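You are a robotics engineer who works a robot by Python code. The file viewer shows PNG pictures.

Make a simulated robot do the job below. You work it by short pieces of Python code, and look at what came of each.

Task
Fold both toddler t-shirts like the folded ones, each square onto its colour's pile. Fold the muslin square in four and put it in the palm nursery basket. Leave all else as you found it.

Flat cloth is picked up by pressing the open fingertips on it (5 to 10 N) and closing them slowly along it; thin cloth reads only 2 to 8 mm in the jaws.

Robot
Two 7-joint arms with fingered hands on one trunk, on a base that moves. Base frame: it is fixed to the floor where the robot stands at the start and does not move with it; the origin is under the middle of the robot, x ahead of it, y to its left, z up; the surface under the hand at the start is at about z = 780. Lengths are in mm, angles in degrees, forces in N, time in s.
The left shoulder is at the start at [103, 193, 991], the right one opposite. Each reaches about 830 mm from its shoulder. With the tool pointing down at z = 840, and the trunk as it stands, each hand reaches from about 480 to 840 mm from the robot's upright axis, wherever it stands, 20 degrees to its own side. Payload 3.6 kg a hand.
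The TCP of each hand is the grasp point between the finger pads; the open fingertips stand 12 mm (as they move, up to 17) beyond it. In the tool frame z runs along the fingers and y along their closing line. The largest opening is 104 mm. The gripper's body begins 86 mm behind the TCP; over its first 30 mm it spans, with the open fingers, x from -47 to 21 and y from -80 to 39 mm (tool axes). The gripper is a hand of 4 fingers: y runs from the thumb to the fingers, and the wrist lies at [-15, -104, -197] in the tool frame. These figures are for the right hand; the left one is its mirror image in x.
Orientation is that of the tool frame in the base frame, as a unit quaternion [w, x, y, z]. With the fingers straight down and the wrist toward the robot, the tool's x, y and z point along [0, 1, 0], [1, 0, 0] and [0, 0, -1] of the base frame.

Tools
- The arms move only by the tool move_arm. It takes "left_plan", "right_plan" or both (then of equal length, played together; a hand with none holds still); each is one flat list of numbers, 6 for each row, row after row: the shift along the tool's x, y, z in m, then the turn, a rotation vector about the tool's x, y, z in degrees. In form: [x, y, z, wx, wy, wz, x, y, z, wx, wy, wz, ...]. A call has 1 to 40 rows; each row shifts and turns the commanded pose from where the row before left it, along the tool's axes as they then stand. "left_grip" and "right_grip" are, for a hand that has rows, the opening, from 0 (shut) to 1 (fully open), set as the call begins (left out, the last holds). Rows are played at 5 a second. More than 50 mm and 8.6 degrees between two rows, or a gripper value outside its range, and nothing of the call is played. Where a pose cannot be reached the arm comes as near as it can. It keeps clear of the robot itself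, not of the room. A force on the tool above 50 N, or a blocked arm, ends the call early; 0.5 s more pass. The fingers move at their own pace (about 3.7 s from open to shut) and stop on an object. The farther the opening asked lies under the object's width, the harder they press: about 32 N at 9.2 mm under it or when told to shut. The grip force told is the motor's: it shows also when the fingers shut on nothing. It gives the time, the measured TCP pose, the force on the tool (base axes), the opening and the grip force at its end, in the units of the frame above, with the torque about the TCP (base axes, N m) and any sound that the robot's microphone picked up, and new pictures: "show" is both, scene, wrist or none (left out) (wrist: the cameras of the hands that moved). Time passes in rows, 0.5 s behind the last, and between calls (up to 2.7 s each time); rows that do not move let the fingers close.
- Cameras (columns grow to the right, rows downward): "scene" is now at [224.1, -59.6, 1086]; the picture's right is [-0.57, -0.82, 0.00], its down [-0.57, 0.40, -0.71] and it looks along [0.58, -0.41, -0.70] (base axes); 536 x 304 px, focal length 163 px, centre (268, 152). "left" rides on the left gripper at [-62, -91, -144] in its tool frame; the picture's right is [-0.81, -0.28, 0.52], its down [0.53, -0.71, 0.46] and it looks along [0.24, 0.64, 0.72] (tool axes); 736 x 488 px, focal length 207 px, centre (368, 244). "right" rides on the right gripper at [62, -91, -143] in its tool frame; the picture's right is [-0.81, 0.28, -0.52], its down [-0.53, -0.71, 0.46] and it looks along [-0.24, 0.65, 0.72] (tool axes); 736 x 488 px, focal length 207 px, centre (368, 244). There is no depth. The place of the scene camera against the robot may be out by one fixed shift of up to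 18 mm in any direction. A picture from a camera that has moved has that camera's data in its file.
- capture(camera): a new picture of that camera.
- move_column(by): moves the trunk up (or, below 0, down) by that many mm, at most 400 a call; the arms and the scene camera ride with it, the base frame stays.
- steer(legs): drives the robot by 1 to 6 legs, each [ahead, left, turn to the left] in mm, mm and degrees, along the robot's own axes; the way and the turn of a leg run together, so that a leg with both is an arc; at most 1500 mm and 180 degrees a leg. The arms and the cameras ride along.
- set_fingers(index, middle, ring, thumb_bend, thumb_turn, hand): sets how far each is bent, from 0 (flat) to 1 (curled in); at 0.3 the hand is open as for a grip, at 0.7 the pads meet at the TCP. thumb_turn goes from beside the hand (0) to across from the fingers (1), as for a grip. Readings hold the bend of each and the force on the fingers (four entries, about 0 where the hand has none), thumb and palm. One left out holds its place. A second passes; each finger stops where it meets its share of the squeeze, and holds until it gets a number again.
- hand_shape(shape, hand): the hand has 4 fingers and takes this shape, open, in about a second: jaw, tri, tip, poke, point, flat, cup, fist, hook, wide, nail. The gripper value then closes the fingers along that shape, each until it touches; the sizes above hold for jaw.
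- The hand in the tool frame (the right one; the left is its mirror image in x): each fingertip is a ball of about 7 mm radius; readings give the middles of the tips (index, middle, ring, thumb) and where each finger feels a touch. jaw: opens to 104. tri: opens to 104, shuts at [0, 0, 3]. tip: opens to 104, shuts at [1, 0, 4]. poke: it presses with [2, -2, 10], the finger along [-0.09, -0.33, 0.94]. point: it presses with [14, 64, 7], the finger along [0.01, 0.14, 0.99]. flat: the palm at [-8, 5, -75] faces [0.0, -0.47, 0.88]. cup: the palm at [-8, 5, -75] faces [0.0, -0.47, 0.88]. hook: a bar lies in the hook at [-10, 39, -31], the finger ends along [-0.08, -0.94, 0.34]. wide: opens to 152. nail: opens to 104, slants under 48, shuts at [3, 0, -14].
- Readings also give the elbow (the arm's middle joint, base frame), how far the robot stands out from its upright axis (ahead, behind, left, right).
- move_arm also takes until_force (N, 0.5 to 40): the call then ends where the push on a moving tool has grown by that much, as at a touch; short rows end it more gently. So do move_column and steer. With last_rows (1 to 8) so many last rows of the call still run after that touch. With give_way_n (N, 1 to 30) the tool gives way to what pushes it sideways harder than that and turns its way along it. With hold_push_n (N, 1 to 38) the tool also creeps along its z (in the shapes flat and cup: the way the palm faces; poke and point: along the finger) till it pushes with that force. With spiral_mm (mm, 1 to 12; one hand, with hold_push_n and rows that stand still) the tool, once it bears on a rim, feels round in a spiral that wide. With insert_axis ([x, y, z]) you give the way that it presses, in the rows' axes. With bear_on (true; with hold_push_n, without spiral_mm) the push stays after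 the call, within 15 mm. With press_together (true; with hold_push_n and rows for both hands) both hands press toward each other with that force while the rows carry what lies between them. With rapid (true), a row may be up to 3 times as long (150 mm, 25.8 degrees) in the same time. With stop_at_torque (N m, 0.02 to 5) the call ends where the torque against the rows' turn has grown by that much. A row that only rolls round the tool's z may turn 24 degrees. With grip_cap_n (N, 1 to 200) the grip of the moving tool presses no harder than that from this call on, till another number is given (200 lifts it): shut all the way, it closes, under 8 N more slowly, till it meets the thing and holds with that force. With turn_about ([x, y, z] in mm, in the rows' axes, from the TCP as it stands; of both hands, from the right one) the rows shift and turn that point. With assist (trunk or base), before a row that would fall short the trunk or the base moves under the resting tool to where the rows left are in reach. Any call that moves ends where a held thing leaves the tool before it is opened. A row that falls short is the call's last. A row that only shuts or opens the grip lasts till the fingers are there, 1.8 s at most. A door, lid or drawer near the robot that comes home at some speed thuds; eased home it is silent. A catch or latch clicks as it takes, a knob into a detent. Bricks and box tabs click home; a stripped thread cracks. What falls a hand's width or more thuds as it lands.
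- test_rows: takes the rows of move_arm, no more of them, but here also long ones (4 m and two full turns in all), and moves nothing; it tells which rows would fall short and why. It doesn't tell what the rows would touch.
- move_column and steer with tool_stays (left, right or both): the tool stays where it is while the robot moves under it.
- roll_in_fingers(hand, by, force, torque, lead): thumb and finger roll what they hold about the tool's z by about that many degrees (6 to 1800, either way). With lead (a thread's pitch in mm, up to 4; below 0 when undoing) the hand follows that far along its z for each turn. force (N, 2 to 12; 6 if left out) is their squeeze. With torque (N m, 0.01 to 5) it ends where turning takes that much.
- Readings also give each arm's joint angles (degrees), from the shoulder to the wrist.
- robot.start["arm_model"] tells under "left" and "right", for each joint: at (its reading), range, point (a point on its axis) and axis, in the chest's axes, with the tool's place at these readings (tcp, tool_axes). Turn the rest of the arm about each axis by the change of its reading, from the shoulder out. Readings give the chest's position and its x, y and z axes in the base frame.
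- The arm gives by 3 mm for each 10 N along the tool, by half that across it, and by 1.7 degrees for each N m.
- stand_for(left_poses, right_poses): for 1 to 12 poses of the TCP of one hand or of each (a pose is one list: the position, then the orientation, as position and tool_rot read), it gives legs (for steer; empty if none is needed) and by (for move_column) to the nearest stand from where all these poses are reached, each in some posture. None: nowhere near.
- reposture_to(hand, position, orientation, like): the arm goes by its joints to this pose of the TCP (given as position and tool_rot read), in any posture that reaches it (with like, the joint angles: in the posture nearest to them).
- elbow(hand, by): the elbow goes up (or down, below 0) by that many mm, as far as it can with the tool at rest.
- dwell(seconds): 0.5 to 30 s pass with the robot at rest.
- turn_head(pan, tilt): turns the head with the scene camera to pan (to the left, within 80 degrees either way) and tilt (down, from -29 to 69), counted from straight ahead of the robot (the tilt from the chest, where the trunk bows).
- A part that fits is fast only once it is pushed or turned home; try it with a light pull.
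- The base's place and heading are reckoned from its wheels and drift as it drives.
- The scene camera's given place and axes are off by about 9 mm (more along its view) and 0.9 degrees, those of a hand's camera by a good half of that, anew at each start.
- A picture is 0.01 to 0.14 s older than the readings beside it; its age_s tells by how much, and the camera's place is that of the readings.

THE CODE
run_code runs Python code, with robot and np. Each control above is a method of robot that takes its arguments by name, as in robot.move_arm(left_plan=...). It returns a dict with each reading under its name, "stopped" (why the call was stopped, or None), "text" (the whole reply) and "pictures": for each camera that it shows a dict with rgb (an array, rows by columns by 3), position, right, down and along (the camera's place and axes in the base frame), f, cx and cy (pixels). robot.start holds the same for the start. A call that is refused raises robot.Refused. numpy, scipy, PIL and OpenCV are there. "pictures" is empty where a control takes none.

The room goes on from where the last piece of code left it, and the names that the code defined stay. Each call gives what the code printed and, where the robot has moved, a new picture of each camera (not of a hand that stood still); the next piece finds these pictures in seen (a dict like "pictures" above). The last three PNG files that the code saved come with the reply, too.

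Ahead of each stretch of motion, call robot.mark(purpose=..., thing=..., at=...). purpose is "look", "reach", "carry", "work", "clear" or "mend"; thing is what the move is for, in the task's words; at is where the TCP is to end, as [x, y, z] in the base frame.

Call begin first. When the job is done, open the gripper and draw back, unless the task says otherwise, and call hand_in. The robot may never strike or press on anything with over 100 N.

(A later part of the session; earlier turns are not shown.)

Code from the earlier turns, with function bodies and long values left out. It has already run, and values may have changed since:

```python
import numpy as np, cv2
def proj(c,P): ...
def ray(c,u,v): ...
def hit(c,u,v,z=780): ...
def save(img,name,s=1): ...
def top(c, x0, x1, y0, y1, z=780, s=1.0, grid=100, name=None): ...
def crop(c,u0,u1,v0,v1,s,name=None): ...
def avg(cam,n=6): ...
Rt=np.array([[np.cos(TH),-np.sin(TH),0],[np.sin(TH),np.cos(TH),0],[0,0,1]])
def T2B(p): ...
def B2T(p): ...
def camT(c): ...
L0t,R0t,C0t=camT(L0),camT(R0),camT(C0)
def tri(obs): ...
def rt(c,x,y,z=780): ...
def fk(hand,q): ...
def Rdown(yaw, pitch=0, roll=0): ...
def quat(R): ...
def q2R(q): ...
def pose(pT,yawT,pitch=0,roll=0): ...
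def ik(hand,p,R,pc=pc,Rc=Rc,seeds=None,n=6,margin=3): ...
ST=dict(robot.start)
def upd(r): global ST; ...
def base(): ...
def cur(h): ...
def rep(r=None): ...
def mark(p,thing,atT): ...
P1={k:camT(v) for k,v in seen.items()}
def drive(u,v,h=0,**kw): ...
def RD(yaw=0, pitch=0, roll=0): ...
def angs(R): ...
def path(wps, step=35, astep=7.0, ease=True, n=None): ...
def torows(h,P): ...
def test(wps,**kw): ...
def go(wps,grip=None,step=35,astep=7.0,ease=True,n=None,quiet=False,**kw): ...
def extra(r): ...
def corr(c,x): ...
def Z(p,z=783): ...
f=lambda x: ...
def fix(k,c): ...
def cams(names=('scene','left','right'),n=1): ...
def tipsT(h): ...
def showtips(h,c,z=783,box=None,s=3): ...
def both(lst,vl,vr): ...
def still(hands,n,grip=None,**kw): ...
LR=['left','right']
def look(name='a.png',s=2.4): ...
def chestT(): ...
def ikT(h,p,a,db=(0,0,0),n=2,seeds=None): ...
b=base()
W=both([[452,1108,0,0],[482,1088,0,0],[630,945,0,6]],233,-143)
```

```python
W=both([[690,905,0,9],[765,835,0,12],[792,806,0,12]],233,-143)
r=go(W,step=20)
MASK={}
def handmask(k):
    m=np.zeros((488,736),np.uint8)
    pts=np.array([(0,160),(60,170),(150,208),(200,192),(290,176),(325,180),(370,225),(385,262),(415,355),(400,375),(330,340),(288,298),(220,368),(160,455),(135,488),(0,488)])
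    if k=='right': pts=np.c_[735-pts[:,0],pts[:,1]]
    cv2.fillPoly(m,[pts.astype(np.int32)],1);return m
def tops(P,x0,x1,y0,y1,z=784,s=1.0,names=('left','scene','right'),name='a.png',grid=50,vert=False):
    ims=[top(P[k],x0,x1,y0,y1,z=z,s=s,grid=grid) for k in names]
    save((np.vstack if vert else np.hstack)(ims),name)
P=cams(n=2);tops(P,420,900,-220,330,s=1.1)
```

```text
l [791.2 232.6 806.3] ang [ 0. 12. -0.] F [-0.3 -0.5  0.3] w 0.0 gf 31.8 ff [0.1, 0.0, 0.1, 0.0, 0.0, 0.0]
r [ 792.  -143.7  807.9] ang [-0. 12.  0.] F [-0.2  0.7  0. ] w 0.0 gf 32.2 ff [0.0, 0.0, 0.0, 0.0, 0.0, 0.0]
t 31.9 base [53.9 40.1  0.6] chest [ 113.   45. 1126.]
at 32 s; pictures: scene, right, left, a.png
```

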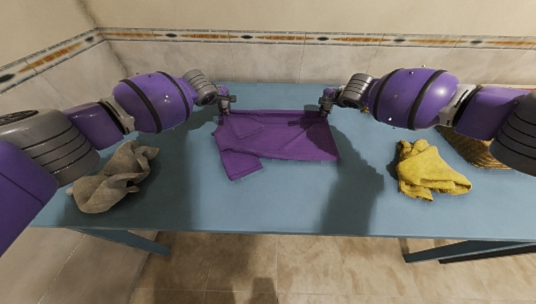

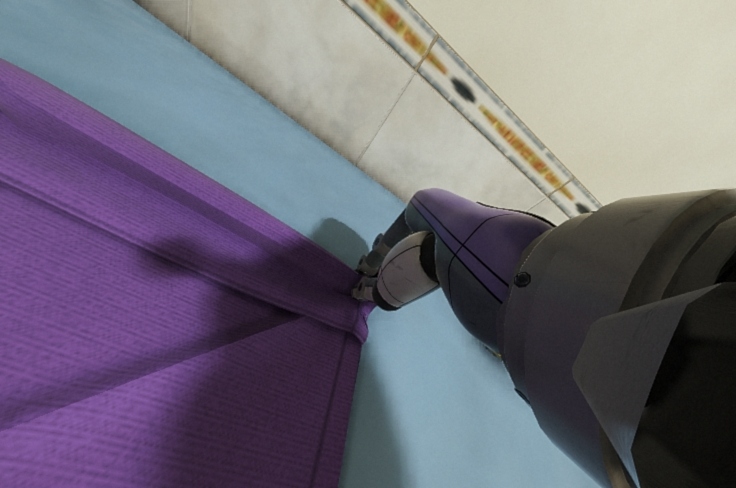

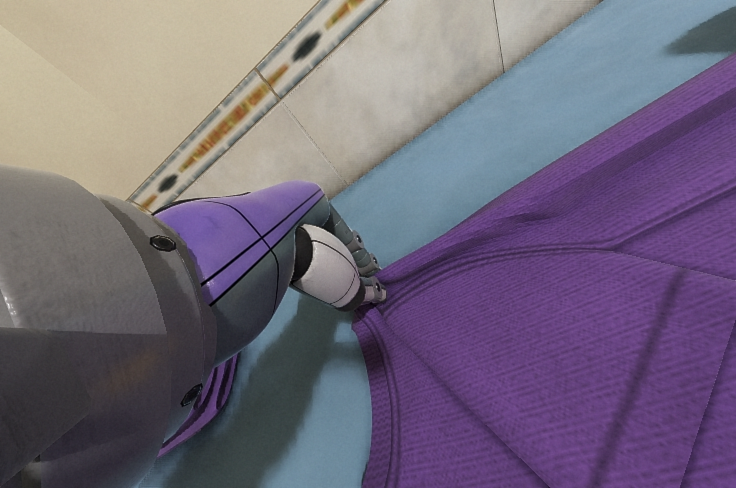

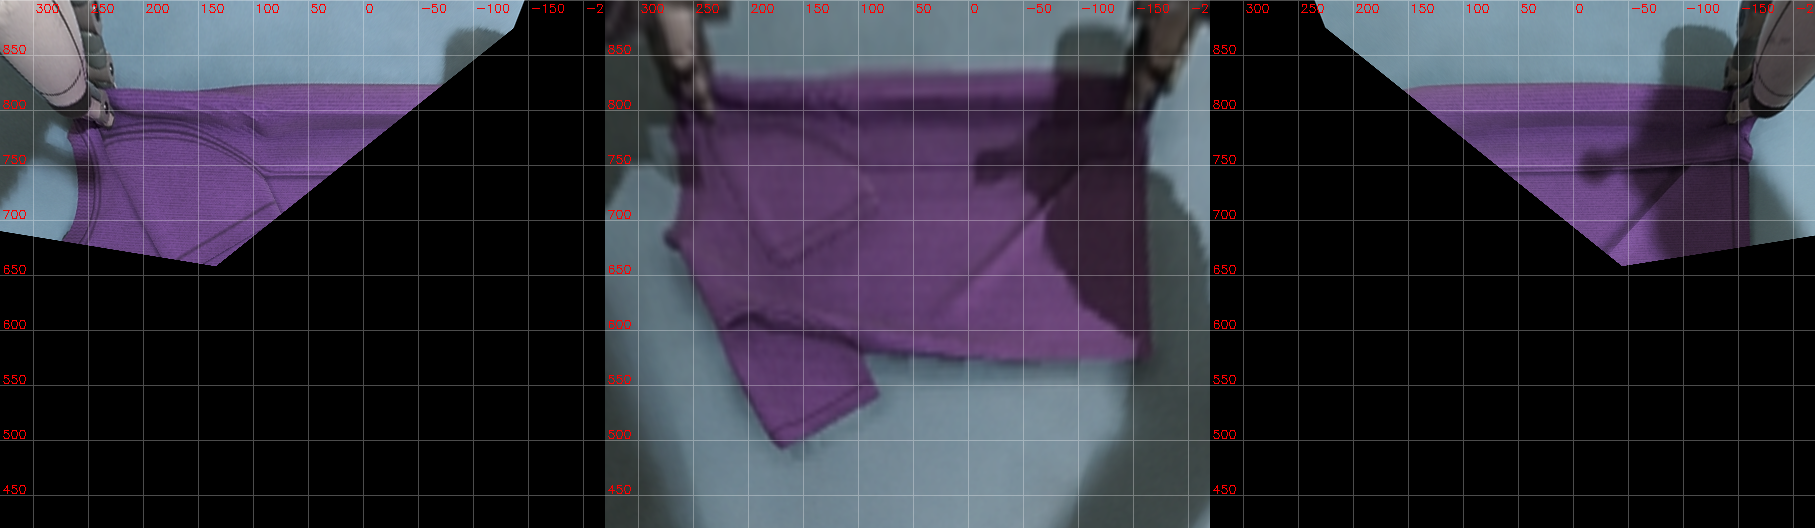

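```python
mark('clear','purple t-shirt',[700,-150,960])
r=go(both([[795,808,0,12]],233,-143),n=5,ease=False,grip=0.4,quiet=True)
r=go(both([[797,850,0,12],[740,930,0,6],[660,960,0,0]],233,-150),step=30)
P=cams(n=2);tops(P,420,900,-220,330,s=1.1)
```

```text
l [659.2 232.1 960.4] ang [ 0.  0. -0.] F [ 0.1  0.2 -0.2] w 42.6 gf 0.0 ff [0.1, 0.0, 0.0, 0.0, 0.1, 0.1]
r [ 659.7 -150.2  960.6] ang [-0.  0. -0.] F [ 0.1 -0.   0. ] w 42.0 gf 0.0 ff [0.0, 0.1, 0.1, 0.1, 0.0, 0.0]
t 35.8 base [54.  40.   0.6] chest [ 113.   45. 1126.]
at 36 s; pictures: scene, right, left, a.png
```

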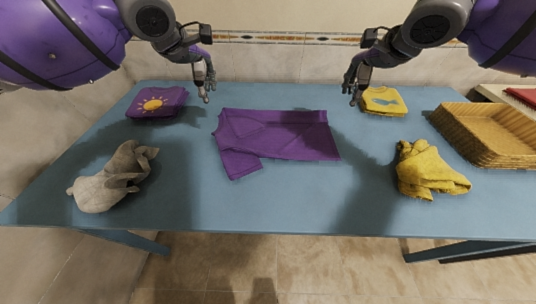

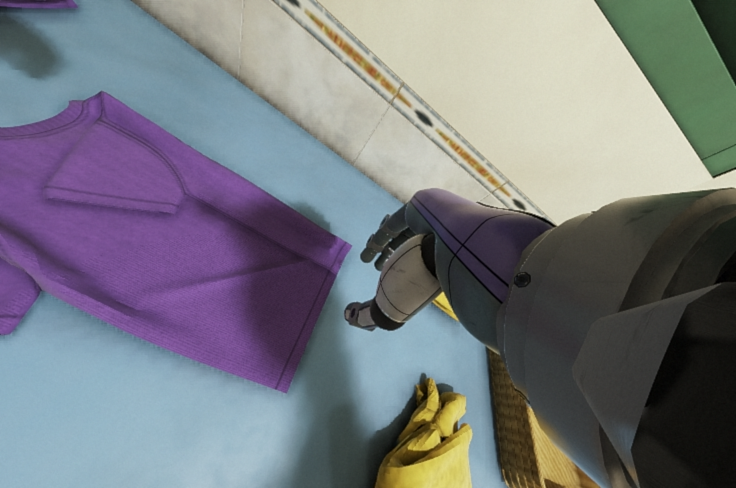

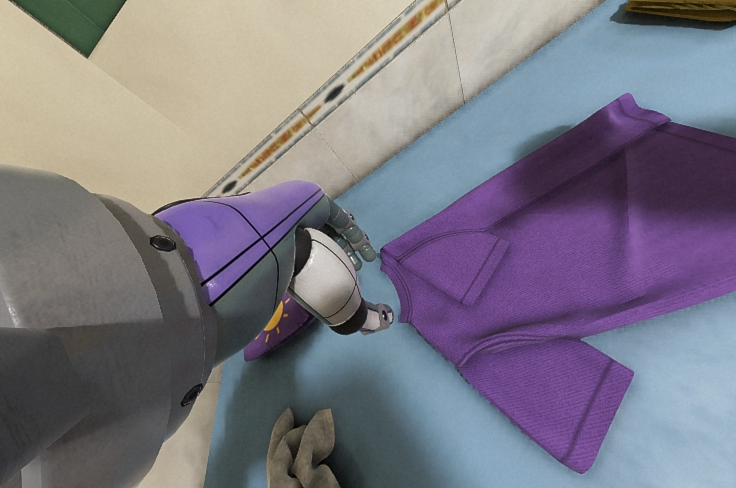

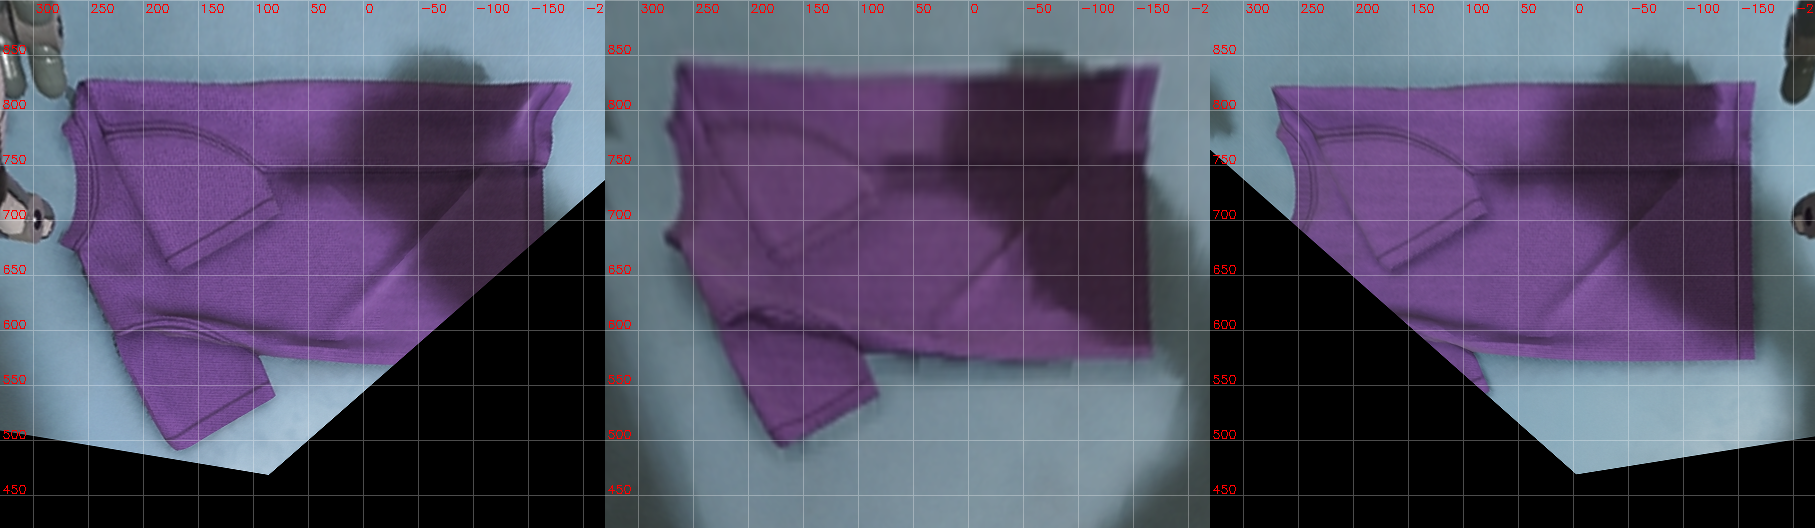

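```python
print(ST['right_joint angles'],ST['left_joint angles'])
def chain(h,q):
    pc_,Rc_=chestT();p,R,pts=fk(h,q);return pc_+Rc_@p,Rc_@R,pc_+pts@Rc_.T
e,qn=ikT('right',[597,-143,900],(0,0,0),seeds=[np.array([110,58,-75,112,50,-80,60.])],n=1);print(e,qn.round())
q0=np.array(ST['right_joint angles'])
for s in np.linspace(0,1,9):
    p,R,pts=chain('right',q0+(qn-q0)*s);print(p.round(),pts[3].round(),angs(R).round())
```

```text
[-41.2, 129.6, 74.6, 101.8, 68.8, -63.9, 59.2] [118.2, 47.6, -77.8, 100.5, 60.2, -76.8, 52.9]
3.555897228197079 [105.  56. -72. 117.  52. -78.  60.]
[ 659. -150.  960.] [ 348. -367. 1173.] [-0.  0. -0.]
[ 646. -280.  994.] [ 291. -402. 1206.] [-12.   4.  -8.]
[ 606. -382. 1005.] [ 232. -430. 1207.] [-23.   6.  -9.]
[ 562. -438.  982.] [ 186. -450. 1179.] [-31.   4.  -7.]
[ 538. -441.  938.] [ 166. -458. 1133.] [-35.   0.  -2.]
[ 542. -395.  895.] [ 176. -456. 1085.] [-32.  -4.   3.]
[ 564. -315.  873.] [ 214. -443. 1051.] [-24.  -6.   6.]
[ 587. -224.  878.] [ 268. -420. 1043.] [-12.  -4.   6.]
[ 599. -143.  900.] [ 325. -390. 1067.] [ 0. -1.  0.]
at 36 s; pictures: none, as the robot has not moved
```

```python
mark('reach','purple t-shirt',[597,-144,795])
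r=robot.reposture_to(hand='right',position=T2B([610,-144,940]).tolist(),orientation=quat(Rt@RD(0)),like=[115,52,-75,112,58,-80,58]);rep(r)
print(ST['right_joint angles'],ST['right_elbow'])
r=go({'left':[[545,180,870,0],[524,166,808,0]],'right':[[602,-144,860,0],[597,-144,808,0]]},grip=0.3,step=35)
P3={k:fix(k,v) for k,v in cams_raw.items()} if False else cams(('left','right'))
save(np.hstack([showtips('left',P3['left']),showtips('right',P3['right'])]),'a.png')
print(tipsT('left').round(),tipsT('right').round())
```

```text
l [659.7 232.3 960. ] ang [0. 0. 0.] F [0.  0.1 0.1] w 42.6 gf 0.1 ff [0.0, 0.1, 0.0, 0.0, 0.0, 0.1]
r [ 609.8 -143.8  939.8] ang [-0. -0.  0.] F [ 0.3 -0.1  0.2] w 42.0 gf 0.1 ff [0.0, 0.1, 0.0, 0.0, 0.1, 0.1]
t 40.9 base [54.  40.   0.6] chest [ 113.   45. 1126.]
[109.6, 55.3, -71.0, 114.5, 56.4, -81.0, 58.0] [46.0, -508.0, 1083.0]
l [524.3 165.7 807.7] ang [0. 0. 0.] F [-0.1  0.1  0.2] w 31.7 gf 0.1 ff [0.0, 0.1, 0.0, 0.0, 0.0, 0.0]
r [ 597.4 -144.8  807.6] ang [-0.  0. -0.] F [-0.2  0.4  0.2] w 30.6 gf 0.0 ff [0.1, 0.1, 0.0, 0.0, 0.0, 0.0]
t 43.2 base [54.  40.   0.6] chest [ 113.   45. 1126.]
[[547. 160. 803.]
 [546. 176. 805.]
 [548. 194. 808.]
 [500. 166. 805.]] [[ 619. -139.  805.]
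 [ 620. -156.  804.]
 [ 620. -173.  807.]
 [ 574. -146.  805.]]
at 43 s; pictures: scene, right, left, a.png
```

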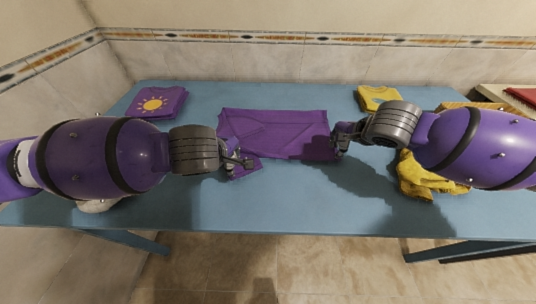

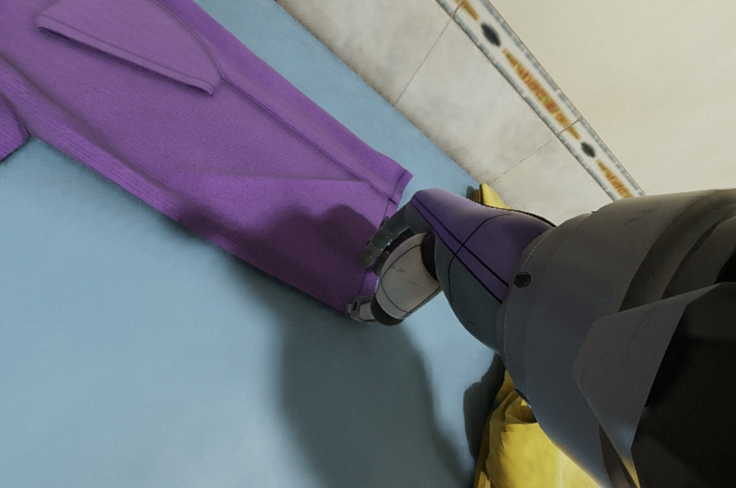

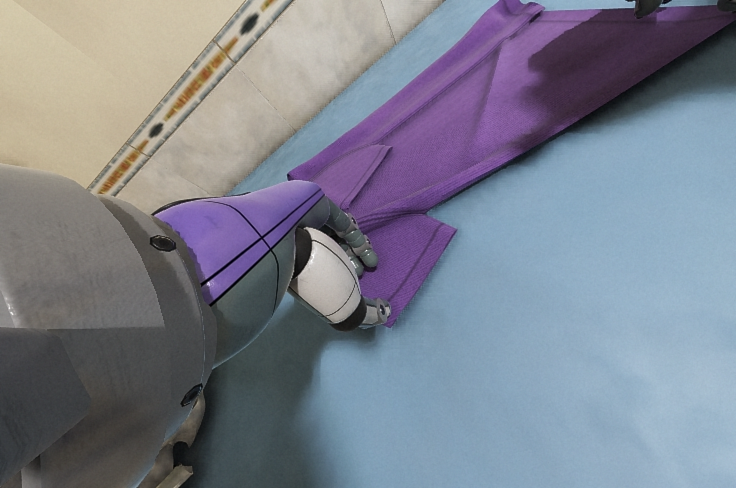

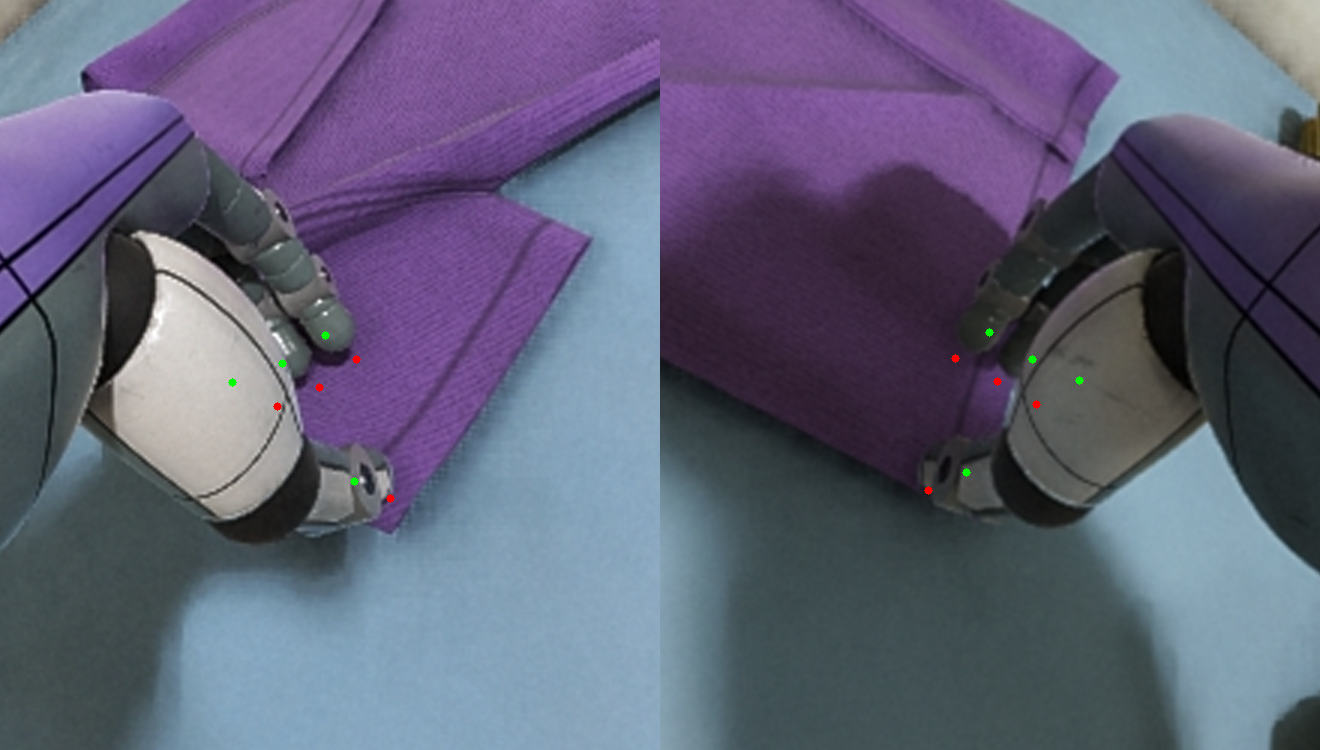

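```python
def here(h,d=(0,0,0),da=(0,0,0)):
    p,R=cur(h);return list(p+np.array(d,float))+list(angs(R)+np.array(da,float))
def pinch(hands,shift=0,F=6,nclose=8,press_rows=4):
    # shift: mm along tool y while closing (+: the fingers stay, the thumb sweeps)
    a={h+'_plan':[0.0]*6*press_rows for h in hands}
    r=robot.move_arm(**a,hold_push_n=F);upd(r)
    print('pressed',[(cur(h)[0].round(1).tolist(),ST[h+'_contact_force'][2]) for h in hands])
    a={}
    for h in hands:
        s=shift[h] if isinstance(shift,dict) else shift
        a[h+'_plan']=([0,s/1000/nclose,0,0,0,0]*nclose+[0.0]*12) if s else [0.0]*6*3
        a[h+'_grip']=0.0
    n=max(len(a[h+'_plan']) for h in hands)
    for h in hands:a[h+'_plan']+= [0.0]*(n-len(a[h+'_plan']))
    r=robot.move_arm(**a,hold_push_n=F);rep(r);return r
r=go({'left':[[524,166,795.5,0]],'right':[[599,-144,795.5,0]]},n=2,ease=False,quiet=True)
mark('work','purple t-shirt',[670,-144,805])
r=pinch(LR,shift=13,nclose=6)
r=go({'left':[[550,166,850,0]],'right':[[618,-144,818,0]]},step=16)
```

```text
pressed [([524.5, 165.6, 793.0], 6.1), ([599.5, -143.9, 793.5], 5.8)]
l [536.6 164.9 793.2] ang [-0.  0. -1.] F [-1.1 -0.2  5. ] w 0.0 gf 32.3 ff [0.1, 0.0, 0.0, 0.0, 0.0, 0.0]
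r [ 612.1 -142.9  793.9] ang [0. 0. 0.] F [-1.   0.4  5.1] w 0.0 gf 32.0 ff [0.1, 0.0, 0.0, 0.1, 0.0, 0.1]
t 47.3 base [53.9 40.1  0.6] chest [ 113.   45. 1126.]
l [550.3 166.2 847.6] ang [ 0. -0.  0.] F [ 0.1 -0.3 -0.2] w 0.0 gf 31.8 ff [0.0, 0.0, 0.1, 0.0, 0.1, 0.0]
r [ 617.8 -145.5  814.9] ang [-0. -0. -0.] F [-0.2  0.6  0.3] w 0.0 gf 32.5 ff [0.0, 0.1, 0.0, 0.1, 0.1, 0.0]
t 49.1 base [54.  40.   0.6] chest [ 113.   45. 1126.]
at 49 s; pictures: scene, right, left
```

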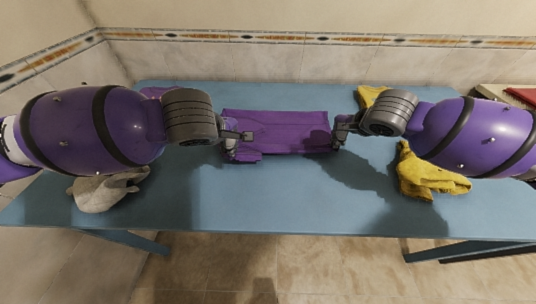

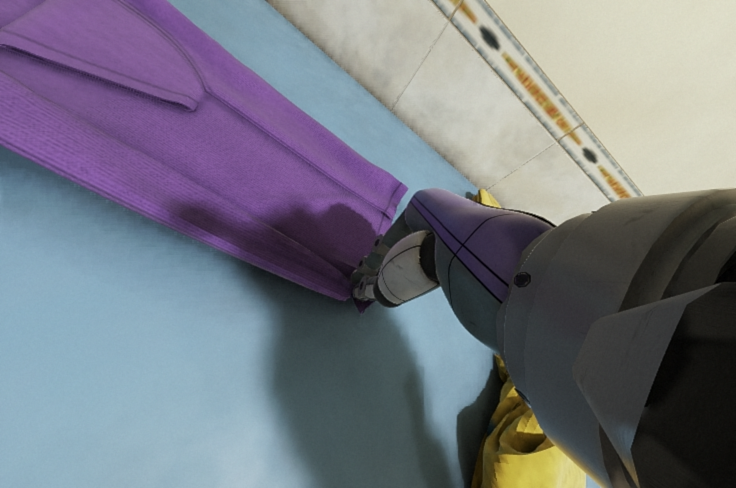

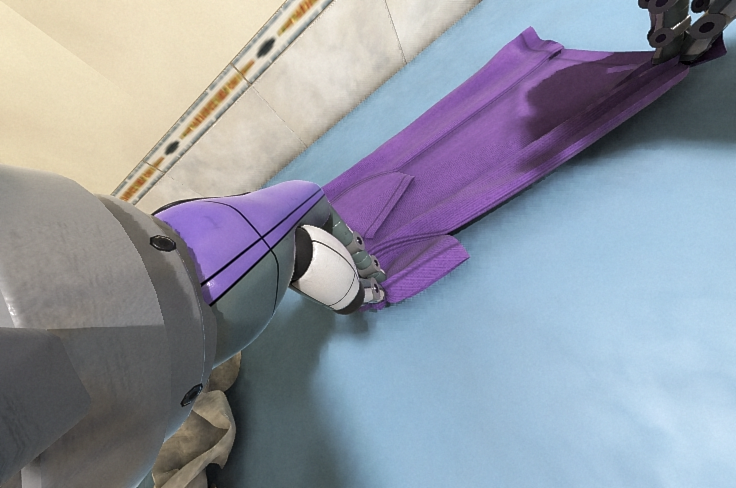

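```python
W={'left':[[590,167,890,0,0],[645,167,903,0,-3],[705,167,872,0,-6],[742,167,815,0,-8]],
   'right':[[628,-146,830,0,-5],[645,-146,836,0,-12],[662,-146,828,0,-20],[673,-146,808,0,-25]]}
test(W,step=18,astep=4)
r=go(W,step=18,astep=4)
P=cams(n=2);tops(P,520,900,-220,330,s=1.1)
```

```text
17 rows every row is in reach
left fingertips at the last pose, as now bent (base frame): [[697.0, -304.0, 810.0], [707.0, -289.0, 811.0], [716.0, -275.0, 814.0], [692.0, -290.0, 813.0]]
right fingertips at the last pose, as now bent (base frame): [[465.0, -505.0, 804.0], [459.0, -519.0, 803.0], [445.0, -534.0, 808.0], [454.0, -507.0, 808.0]]
l [742.1 166.9 814.5] ang [-0. -8.  0.] F [-0.2 -0.3  0.1] w 0.0 gf 32.3 ff [0.0, 0.0, 0.0, 0.0, 0.0, 0.1]
r [ 673.3 -145.4  808. ] ang [  0. -25.   0.] F [ 0.5  0.6 -0.2] w 0.0 gf 31.9 ff [0.0, 0.1, 0.0, 0.0, 0.0, 0.0]
t 53.2 base [53.9 40.1  0.6] chest [ 113.   45. 1126.]
at 53 s; pictures: scene, right, left, a.png
```

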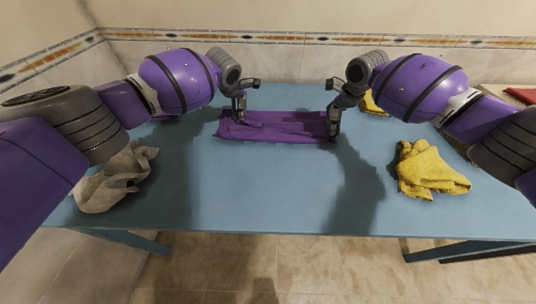

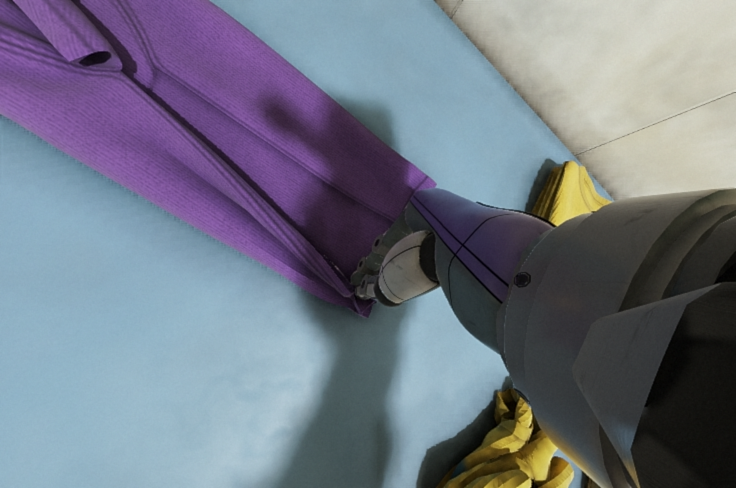

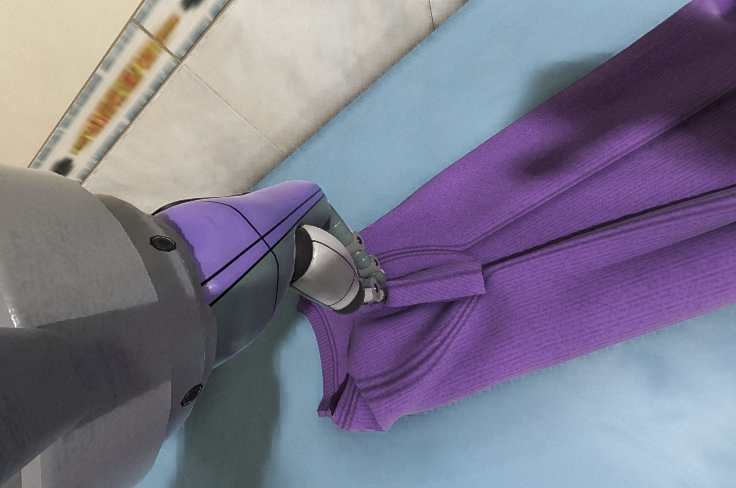

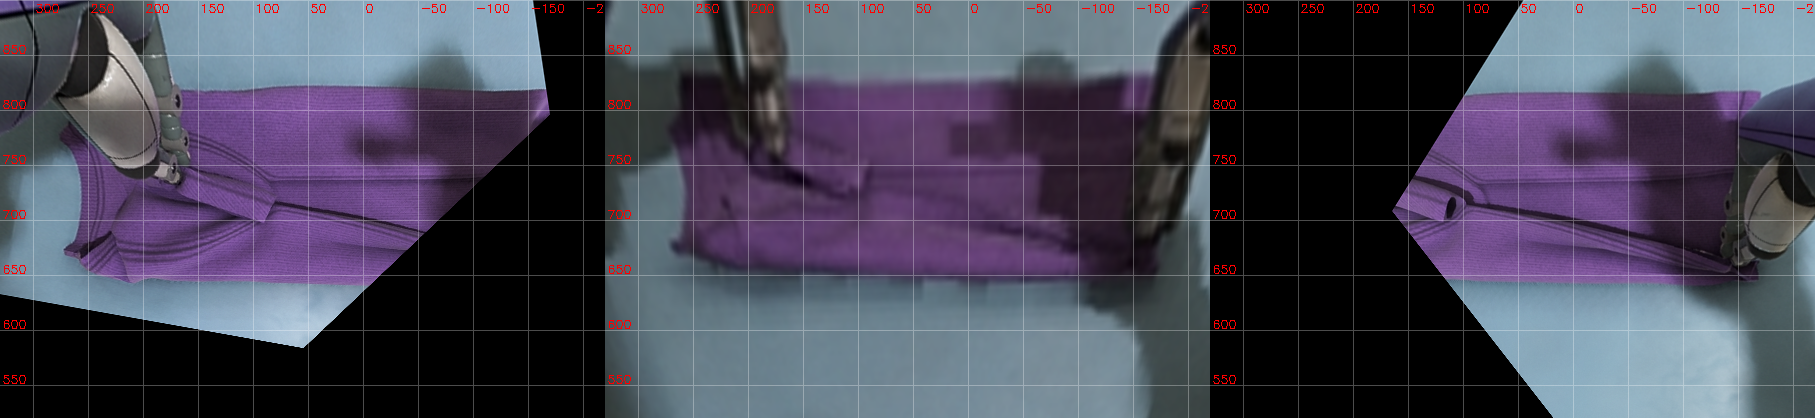

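```python
r=go({'left':[[737,174,811,0,-8]],'right':[[673,-146,807,0,-25]]},n=2,ease=False,quiet=True)
mark('clear','purple t-shirt',[690,-170,950])
r=go({'left':[[747,174,812,0,-8]],'right':[[684,-146,810,0,-25]]},n=5,ease=False,grip=0.35,quiet=True)
r=go({'left':[[755,174,845,0,-5],[720,200,950,0,0]],'right':[[700,-146,840,0,-20],[700,-170,950,0,0]]},step=30)
P=cams(n=2);tops(P,560,900,-220,330,s=1.1)
```

```text
l [720.6 200.1 950. ] ang [-0. -0. -0.] F [-0.2 -0.2  0.1] w 36.7 gf 0.0 ff [0.0, 0.1, 0.1, 0.1, 0.1, 0.0]
r [ 699.6 -170.1  949.8] ang [0. 0. 0.] F [ 0.3  0.3 -0.1] w 36.3 gf 0.1 ff [0.1, 0.1, 0.0, 0.0, 0.0, 0.0]
t 57.5 base [54.  40.   0.6] chest [ 113.   45. 1125.]
at 57 s; pictures: scene, right, left, a.png
```

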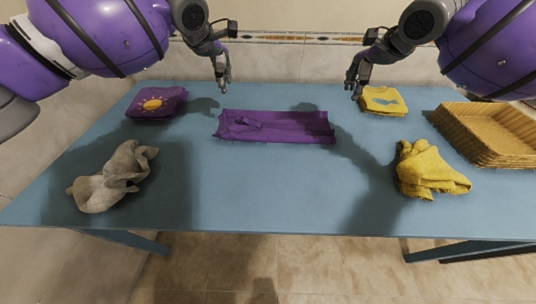

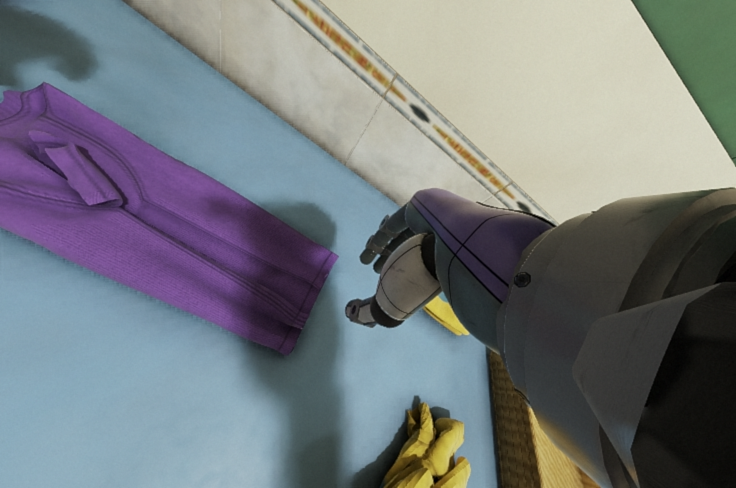

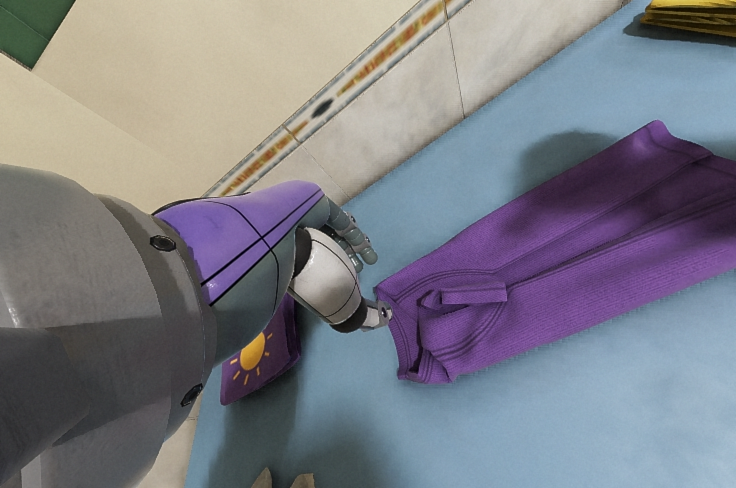

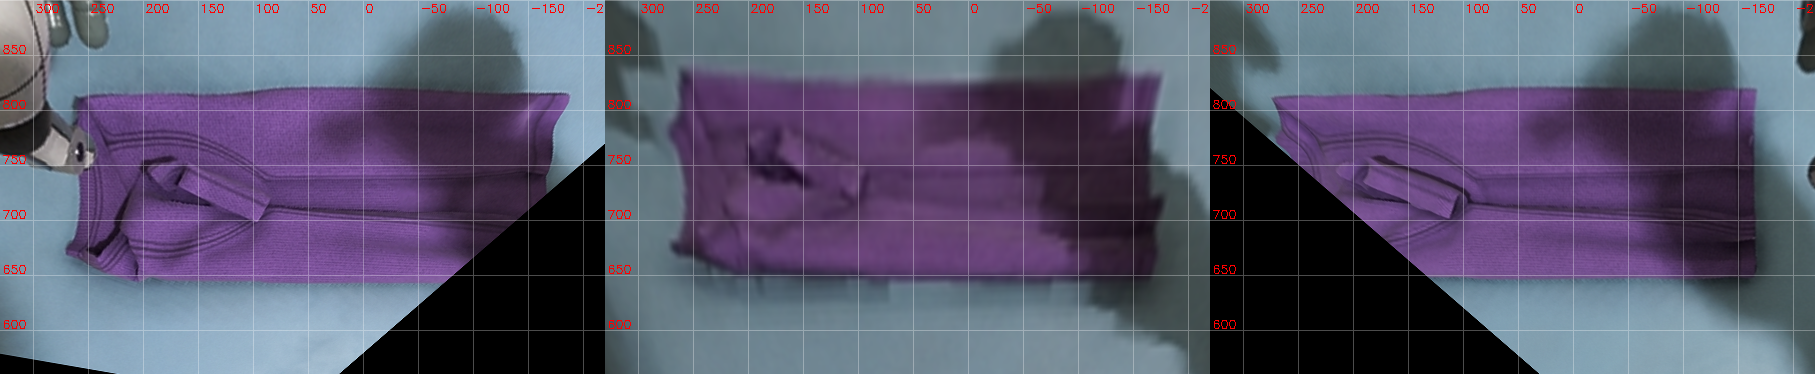

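```python
a=crop(P['left'],365,545,250,400,5);b=crop(P['right'],0,180,75,225,5)
save(np.hstack([a,b]),'a.png')
```

```text
at 57 s; pictures: a.png
```

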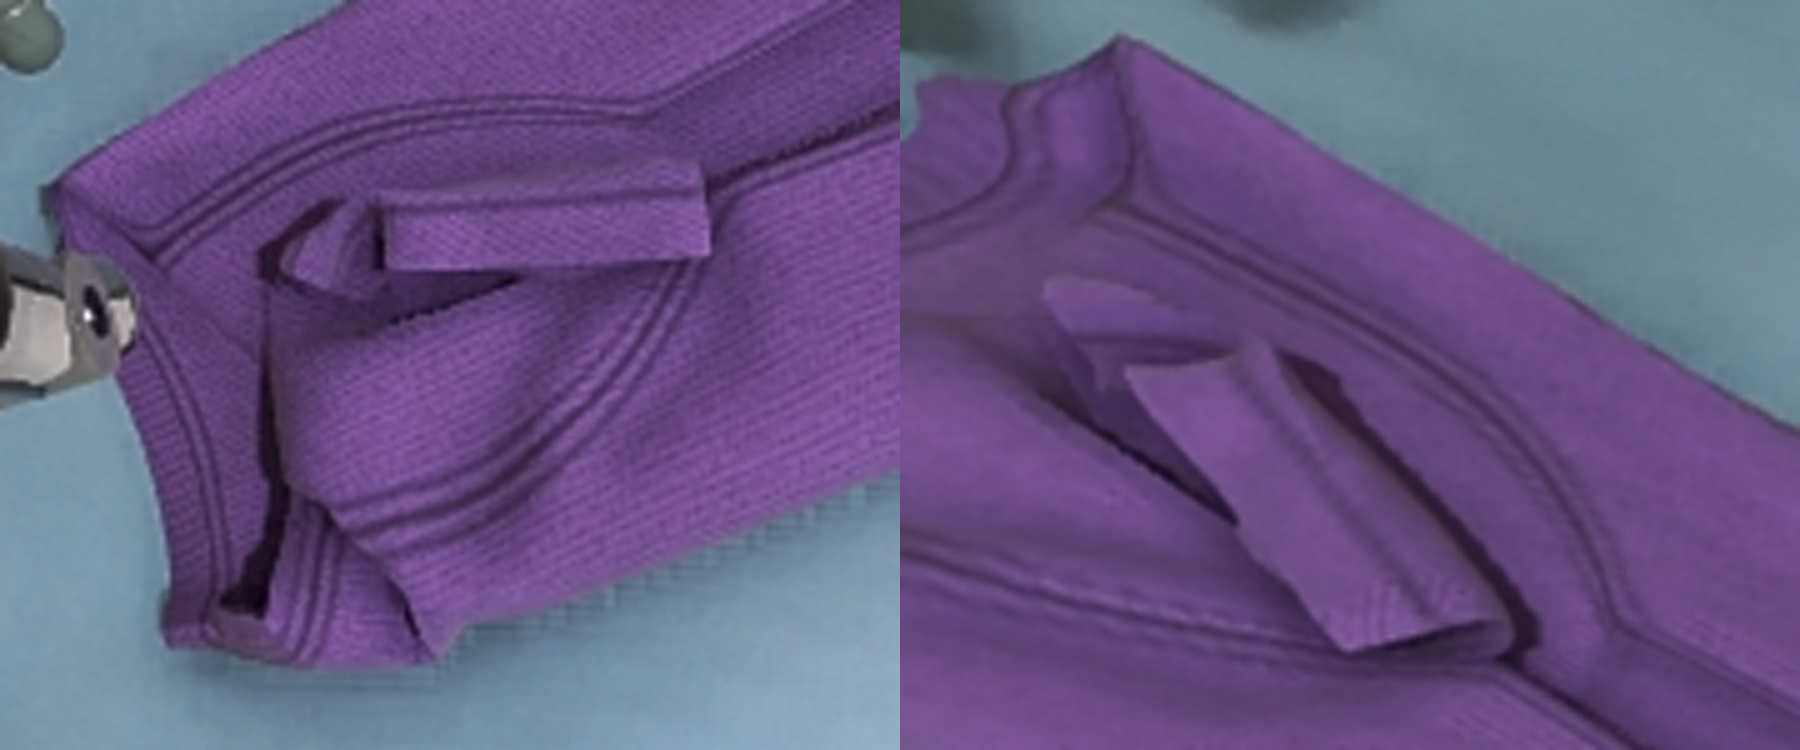

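```python
def rp(c,u,v):return (c,ray(c,u,v))
print('wall corner',tri([rp(L0t,314,94),rp(P1['left'],338,125),rp(R0t,357,2),rp(P1['right'],341,41)]))
pl=top(L0t,700,1000,400,660,z=818,s=2.4,grid=50);pr=top(P1['right'],700,1000,400,660,z=818,s=2.4,grid=50);pl2=top(P1['left'],700,1000,400,660,z=818,s=2.4,grid=50)
save(np.hstack([pl,pl2,pr]),'a.png')
print(ST['left_joint angles'],ST['right_joint angles'],B2T(ST['left_elbow']),B2T(ST['right_elbow']))
```

```text
wall corner (array([1118.6,  823.1,  969.3]), array([5.4, 7. , 9.8, 5.6]))
[117.8, 35.5, -77.7, 82.5, 59.2, -73.1, 47.3] [112.4, 47.1, -70.4, 90.4, 58.9, -74.7, 42.8] [ 396.43702477  399.3891403  1102.        ] [ 366.25374784 -353.75159674 1087.1       ]
at 57 s; pictures: a.png
```

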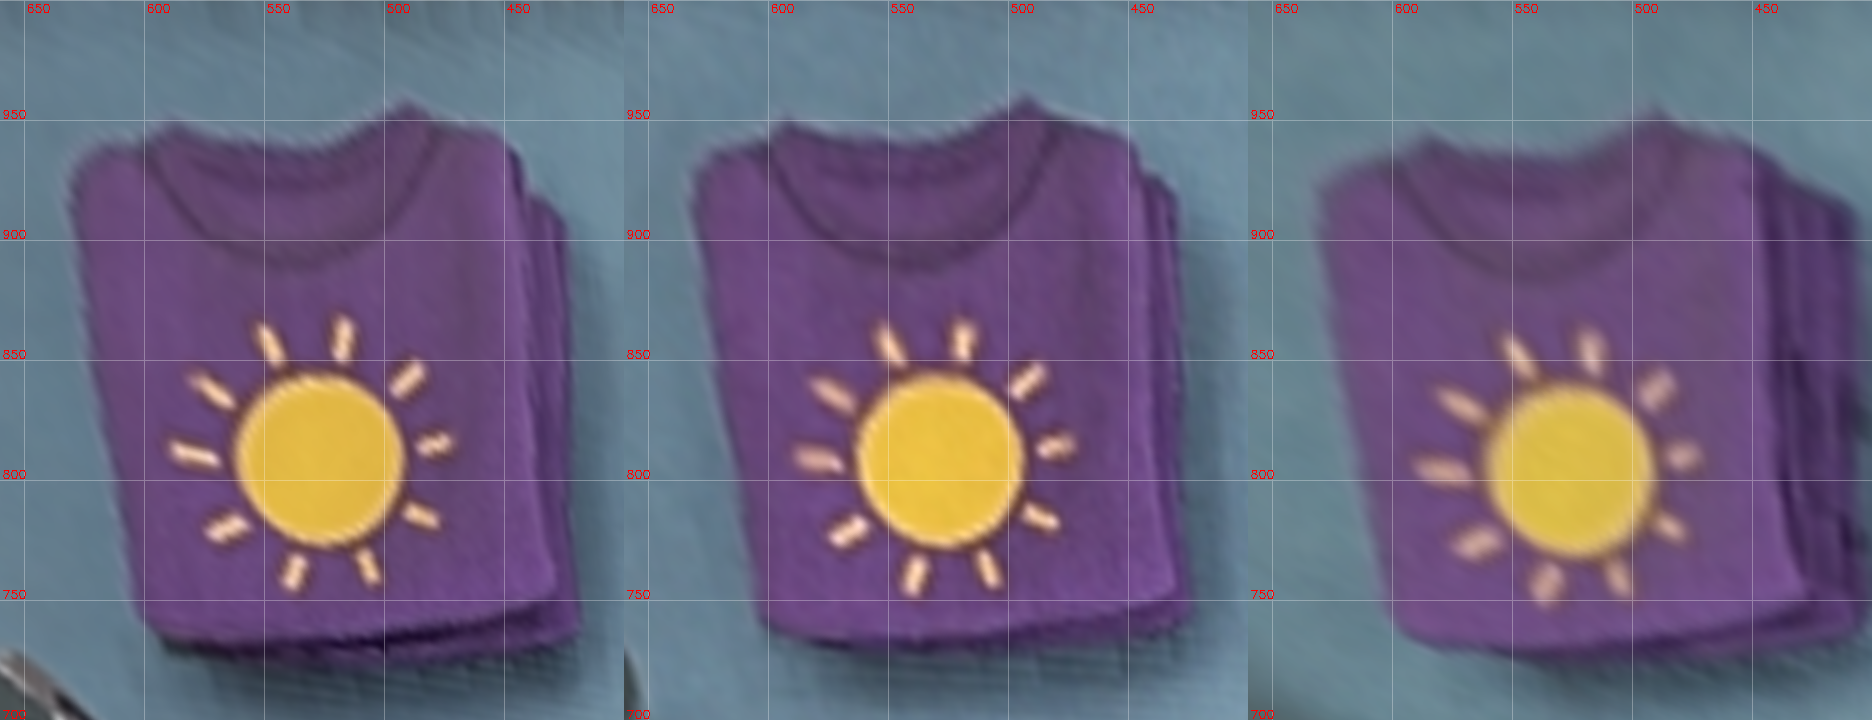

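```python
def tcp_for(h,tip,P,ang):
    # TCP pose that puts the middle of fingertip `tip` at P
    return list(np.array(P,float)-RD(*ang)@np.array(ST[h+'_fingertips'][tip]))+list(ang)
A=(-18,-10,0)
w=[tcp_for('left',1,[700,146,835],A),tcp_for('left',1,[704,143,801],A),tcp_for('left',1,[750,128,799.5],(-18,-8,0)),tcp_for('left',1,[792,114,800],(-18,-5,0)),tcp_for('left',1,[800,110,840],(-20,0,0))]
print(np.round(w))
test({'left':w},step=15)
mark('work','purple t-shirt',w[3][:3])
r=go({'left':w[:2]},step=30,quiet=True)
r=go({'left':w[2:]},step=12)
```

```text
[[672. 142. 843. -18. -10.   0.]
 [676. 139. 809. -18. -10.   0.]
 [722. 125. 807. -18.  -8.   0.]
 [764. 111. 806. -18.  -5.   0.]
 [771. 108. 844. -20.   0.   0.]]
23 rows every row is in reach
left fingertips at the last pose, as now bent (base frame): [[699.0, -386.0, 840.0], [713.0, -378.0, 840.0], [727.0, -368.0, 844.0], [675.0, -341.0, 841.0]]
l [771.7 108.1 844.4] ang [-20.  -0.   0.] F [0.2 0.  0.2] w 36.7 gf 0.1 ff [0.1, 0.0, 0.0, 0.0, 0.0, 0.0]
r [ 699.7 -170.   949.6] ang [0. 0. 0.] F [0.2 0.3 0.1] w 36.3 gf 0.0 ff [0.0, 0.1, 0.1, 0.1, 0.0, 0.2]
t 62.5 base [53.9 40.1  0.6] chest [ 113.   45. 1126.]
at 63 s; pictures: scene, left
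```

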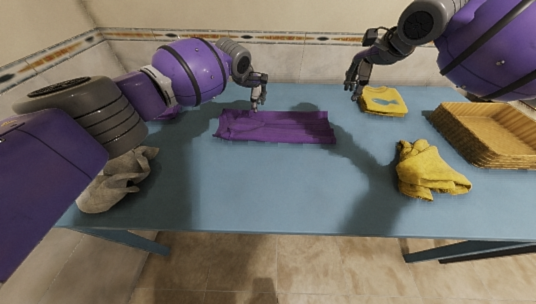

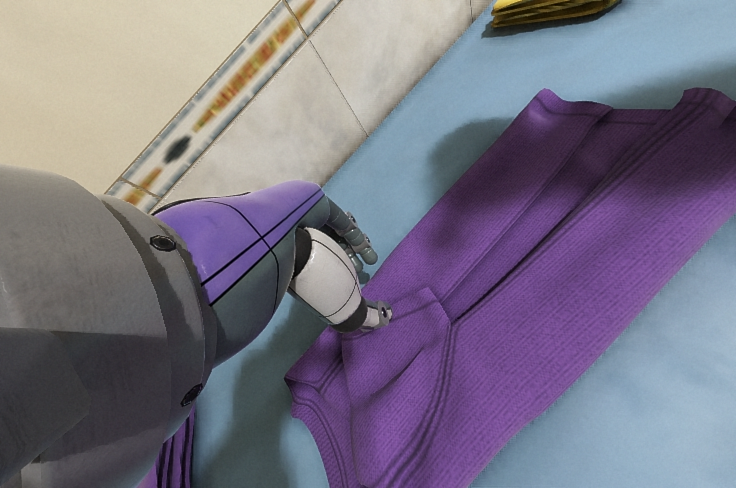

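```python
mark('reach','purple t-shirt',[790,-137,795])
W={'left':[[720,40,900,-45,0],[615,-160,900,-90,0]],'right':[[590,-200,930,45,0],[488,-167,900,90,0]]}
test(W,step=35)
```

```text
16 rows every row is in reach
left fingertips at the last pose, as now bent (base frame): [[386.0, -505.0, 898.0], [399.0, -515.0, 898.0], [413.0, -525.0, 902.0], [421.0, -467.0, 898.0]]
right fingertips at the last pose, as now bent (base frame): [[308.0, -397.0, 896.0], [322.0, -407.0, 896.0], [335.0, -416.0, 900.0], [283.0, -442.0, 897.0]]
at 63 s; pictures: scene
```

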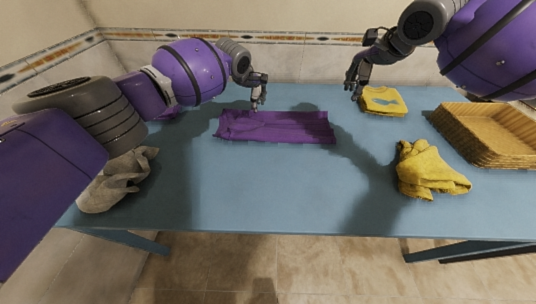

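```python
r=go(W,step=35,grip=0.3)
print(ST['left_joint angles'],ST['right_joint angles'],ST['stands out'])
```

```text
l [ 613.8 -159.3  901.4] ang [-90.   0.   0.] F [0.2 0.1 0.1] w 30.4 gf 0.0 ff [0.0, 0.0, 0.1, 0.1, 0.0, 0.0]
r [ 487.6 -167.8  899.8] ang [90. -0.  0.] F [0.2 0.2 0. ] w 29.8 gf 0.0 ff [0.1, 0.0, 0.1, 0.0, 0.0, 0.0]
t 66.2 base [53.9 40.1  0.6] chest [ 113.   45. 1125.]
[116.1, -11.0, -80.5, 42.4, 102.9, -64.4, -43.3] [99.3, 70.1, -66.1, 110.4, 113.1, -72.4, -54.4] [630.0, 270.0, 260.0, 550.0]
at 66 s; pictures: scene, right, left
```

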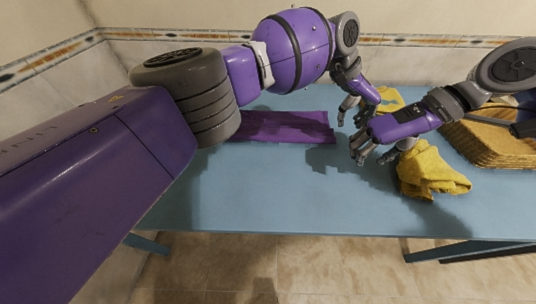

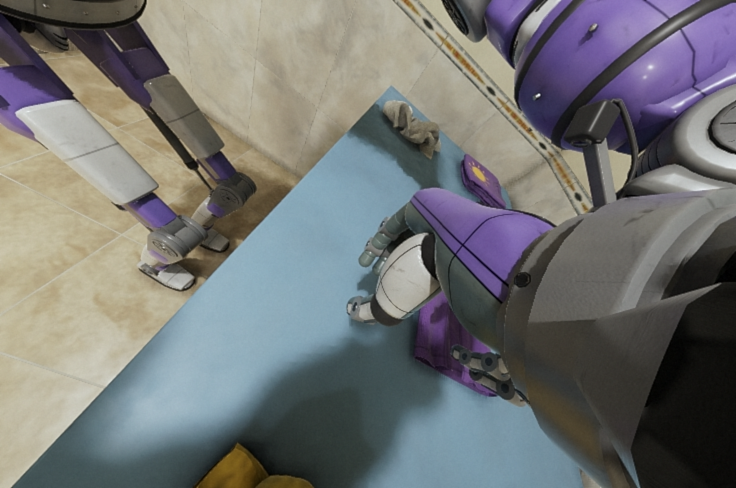

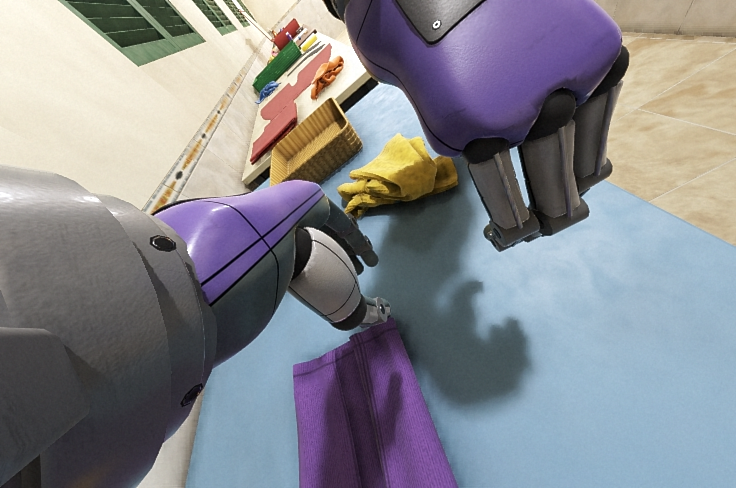

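```python
c=fix('right',seen['right']);print(c['position'])
def hitv(c,u,v,y):
    r=ray(c,u,v);p=np.array(c['position']);return (p+r*(y-p[1])/r[1]).round()
for nm,(u,v),ys in [('toe',(195,280),[-60]),('knee',(72,100),[-40,-70]),('knee2',(168,75),[130]),('belly',(143,10),[0,45,100]),('belly2',(100,30),[-30,0,45])]:
    print(nm,[hitv(c,u,v,y) for y in ys])
print(hit(c,195,280,0),hit(c,228,243,0))
```

```text
[ 424.47880852 -258.10044772 1043.2       ]
toe [array([184., -60., 172.])]
knee [array([ 42., -40., 701.]), array([ 95., -70., 748.])]
knee2 [array([ 26., 130., 693.])]
belly [array([144.,   0., 867.]), array([ 95.,  45., 836.]), array([ 35., 100., 799.])]
belly2 [array([119., -30., 834.]), array([ 79.,   0., 807.]), array([ 18.,  45., 765.])]
[136.29838596 -20.98818898   0.        ] [125.05255814 182.22321097   0.        ]
at 66 s; pictures: none, as the robot has not moved
```

```python
r=drive(232,68,0)
P=cams(n=2);tops(P,560,900,-220,330,s=1.1)
```

```text
l [ 796.9 -132.5  901. ] ang [-90.   0.  -0.] F [ 0.2 -0.1  0. ] w 30.4 gf 0.1 ff [0.1, 0.1, 0.0, 0.0, 0.0, 0.0]
r [ 670.8 -140.7  899.8] ang [90. -0.  0.] F [0.1 0.2 0.2] w 29.8 gf 0.1 ff [0.1, 0.0, 0.0, 0.0, 0.0, 0.0]
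t 68.0 base [235.3  75.1   0.6] chest [ 297.   74. 1125.]
at 68 s; pictures: scene, right, left, a.png
```

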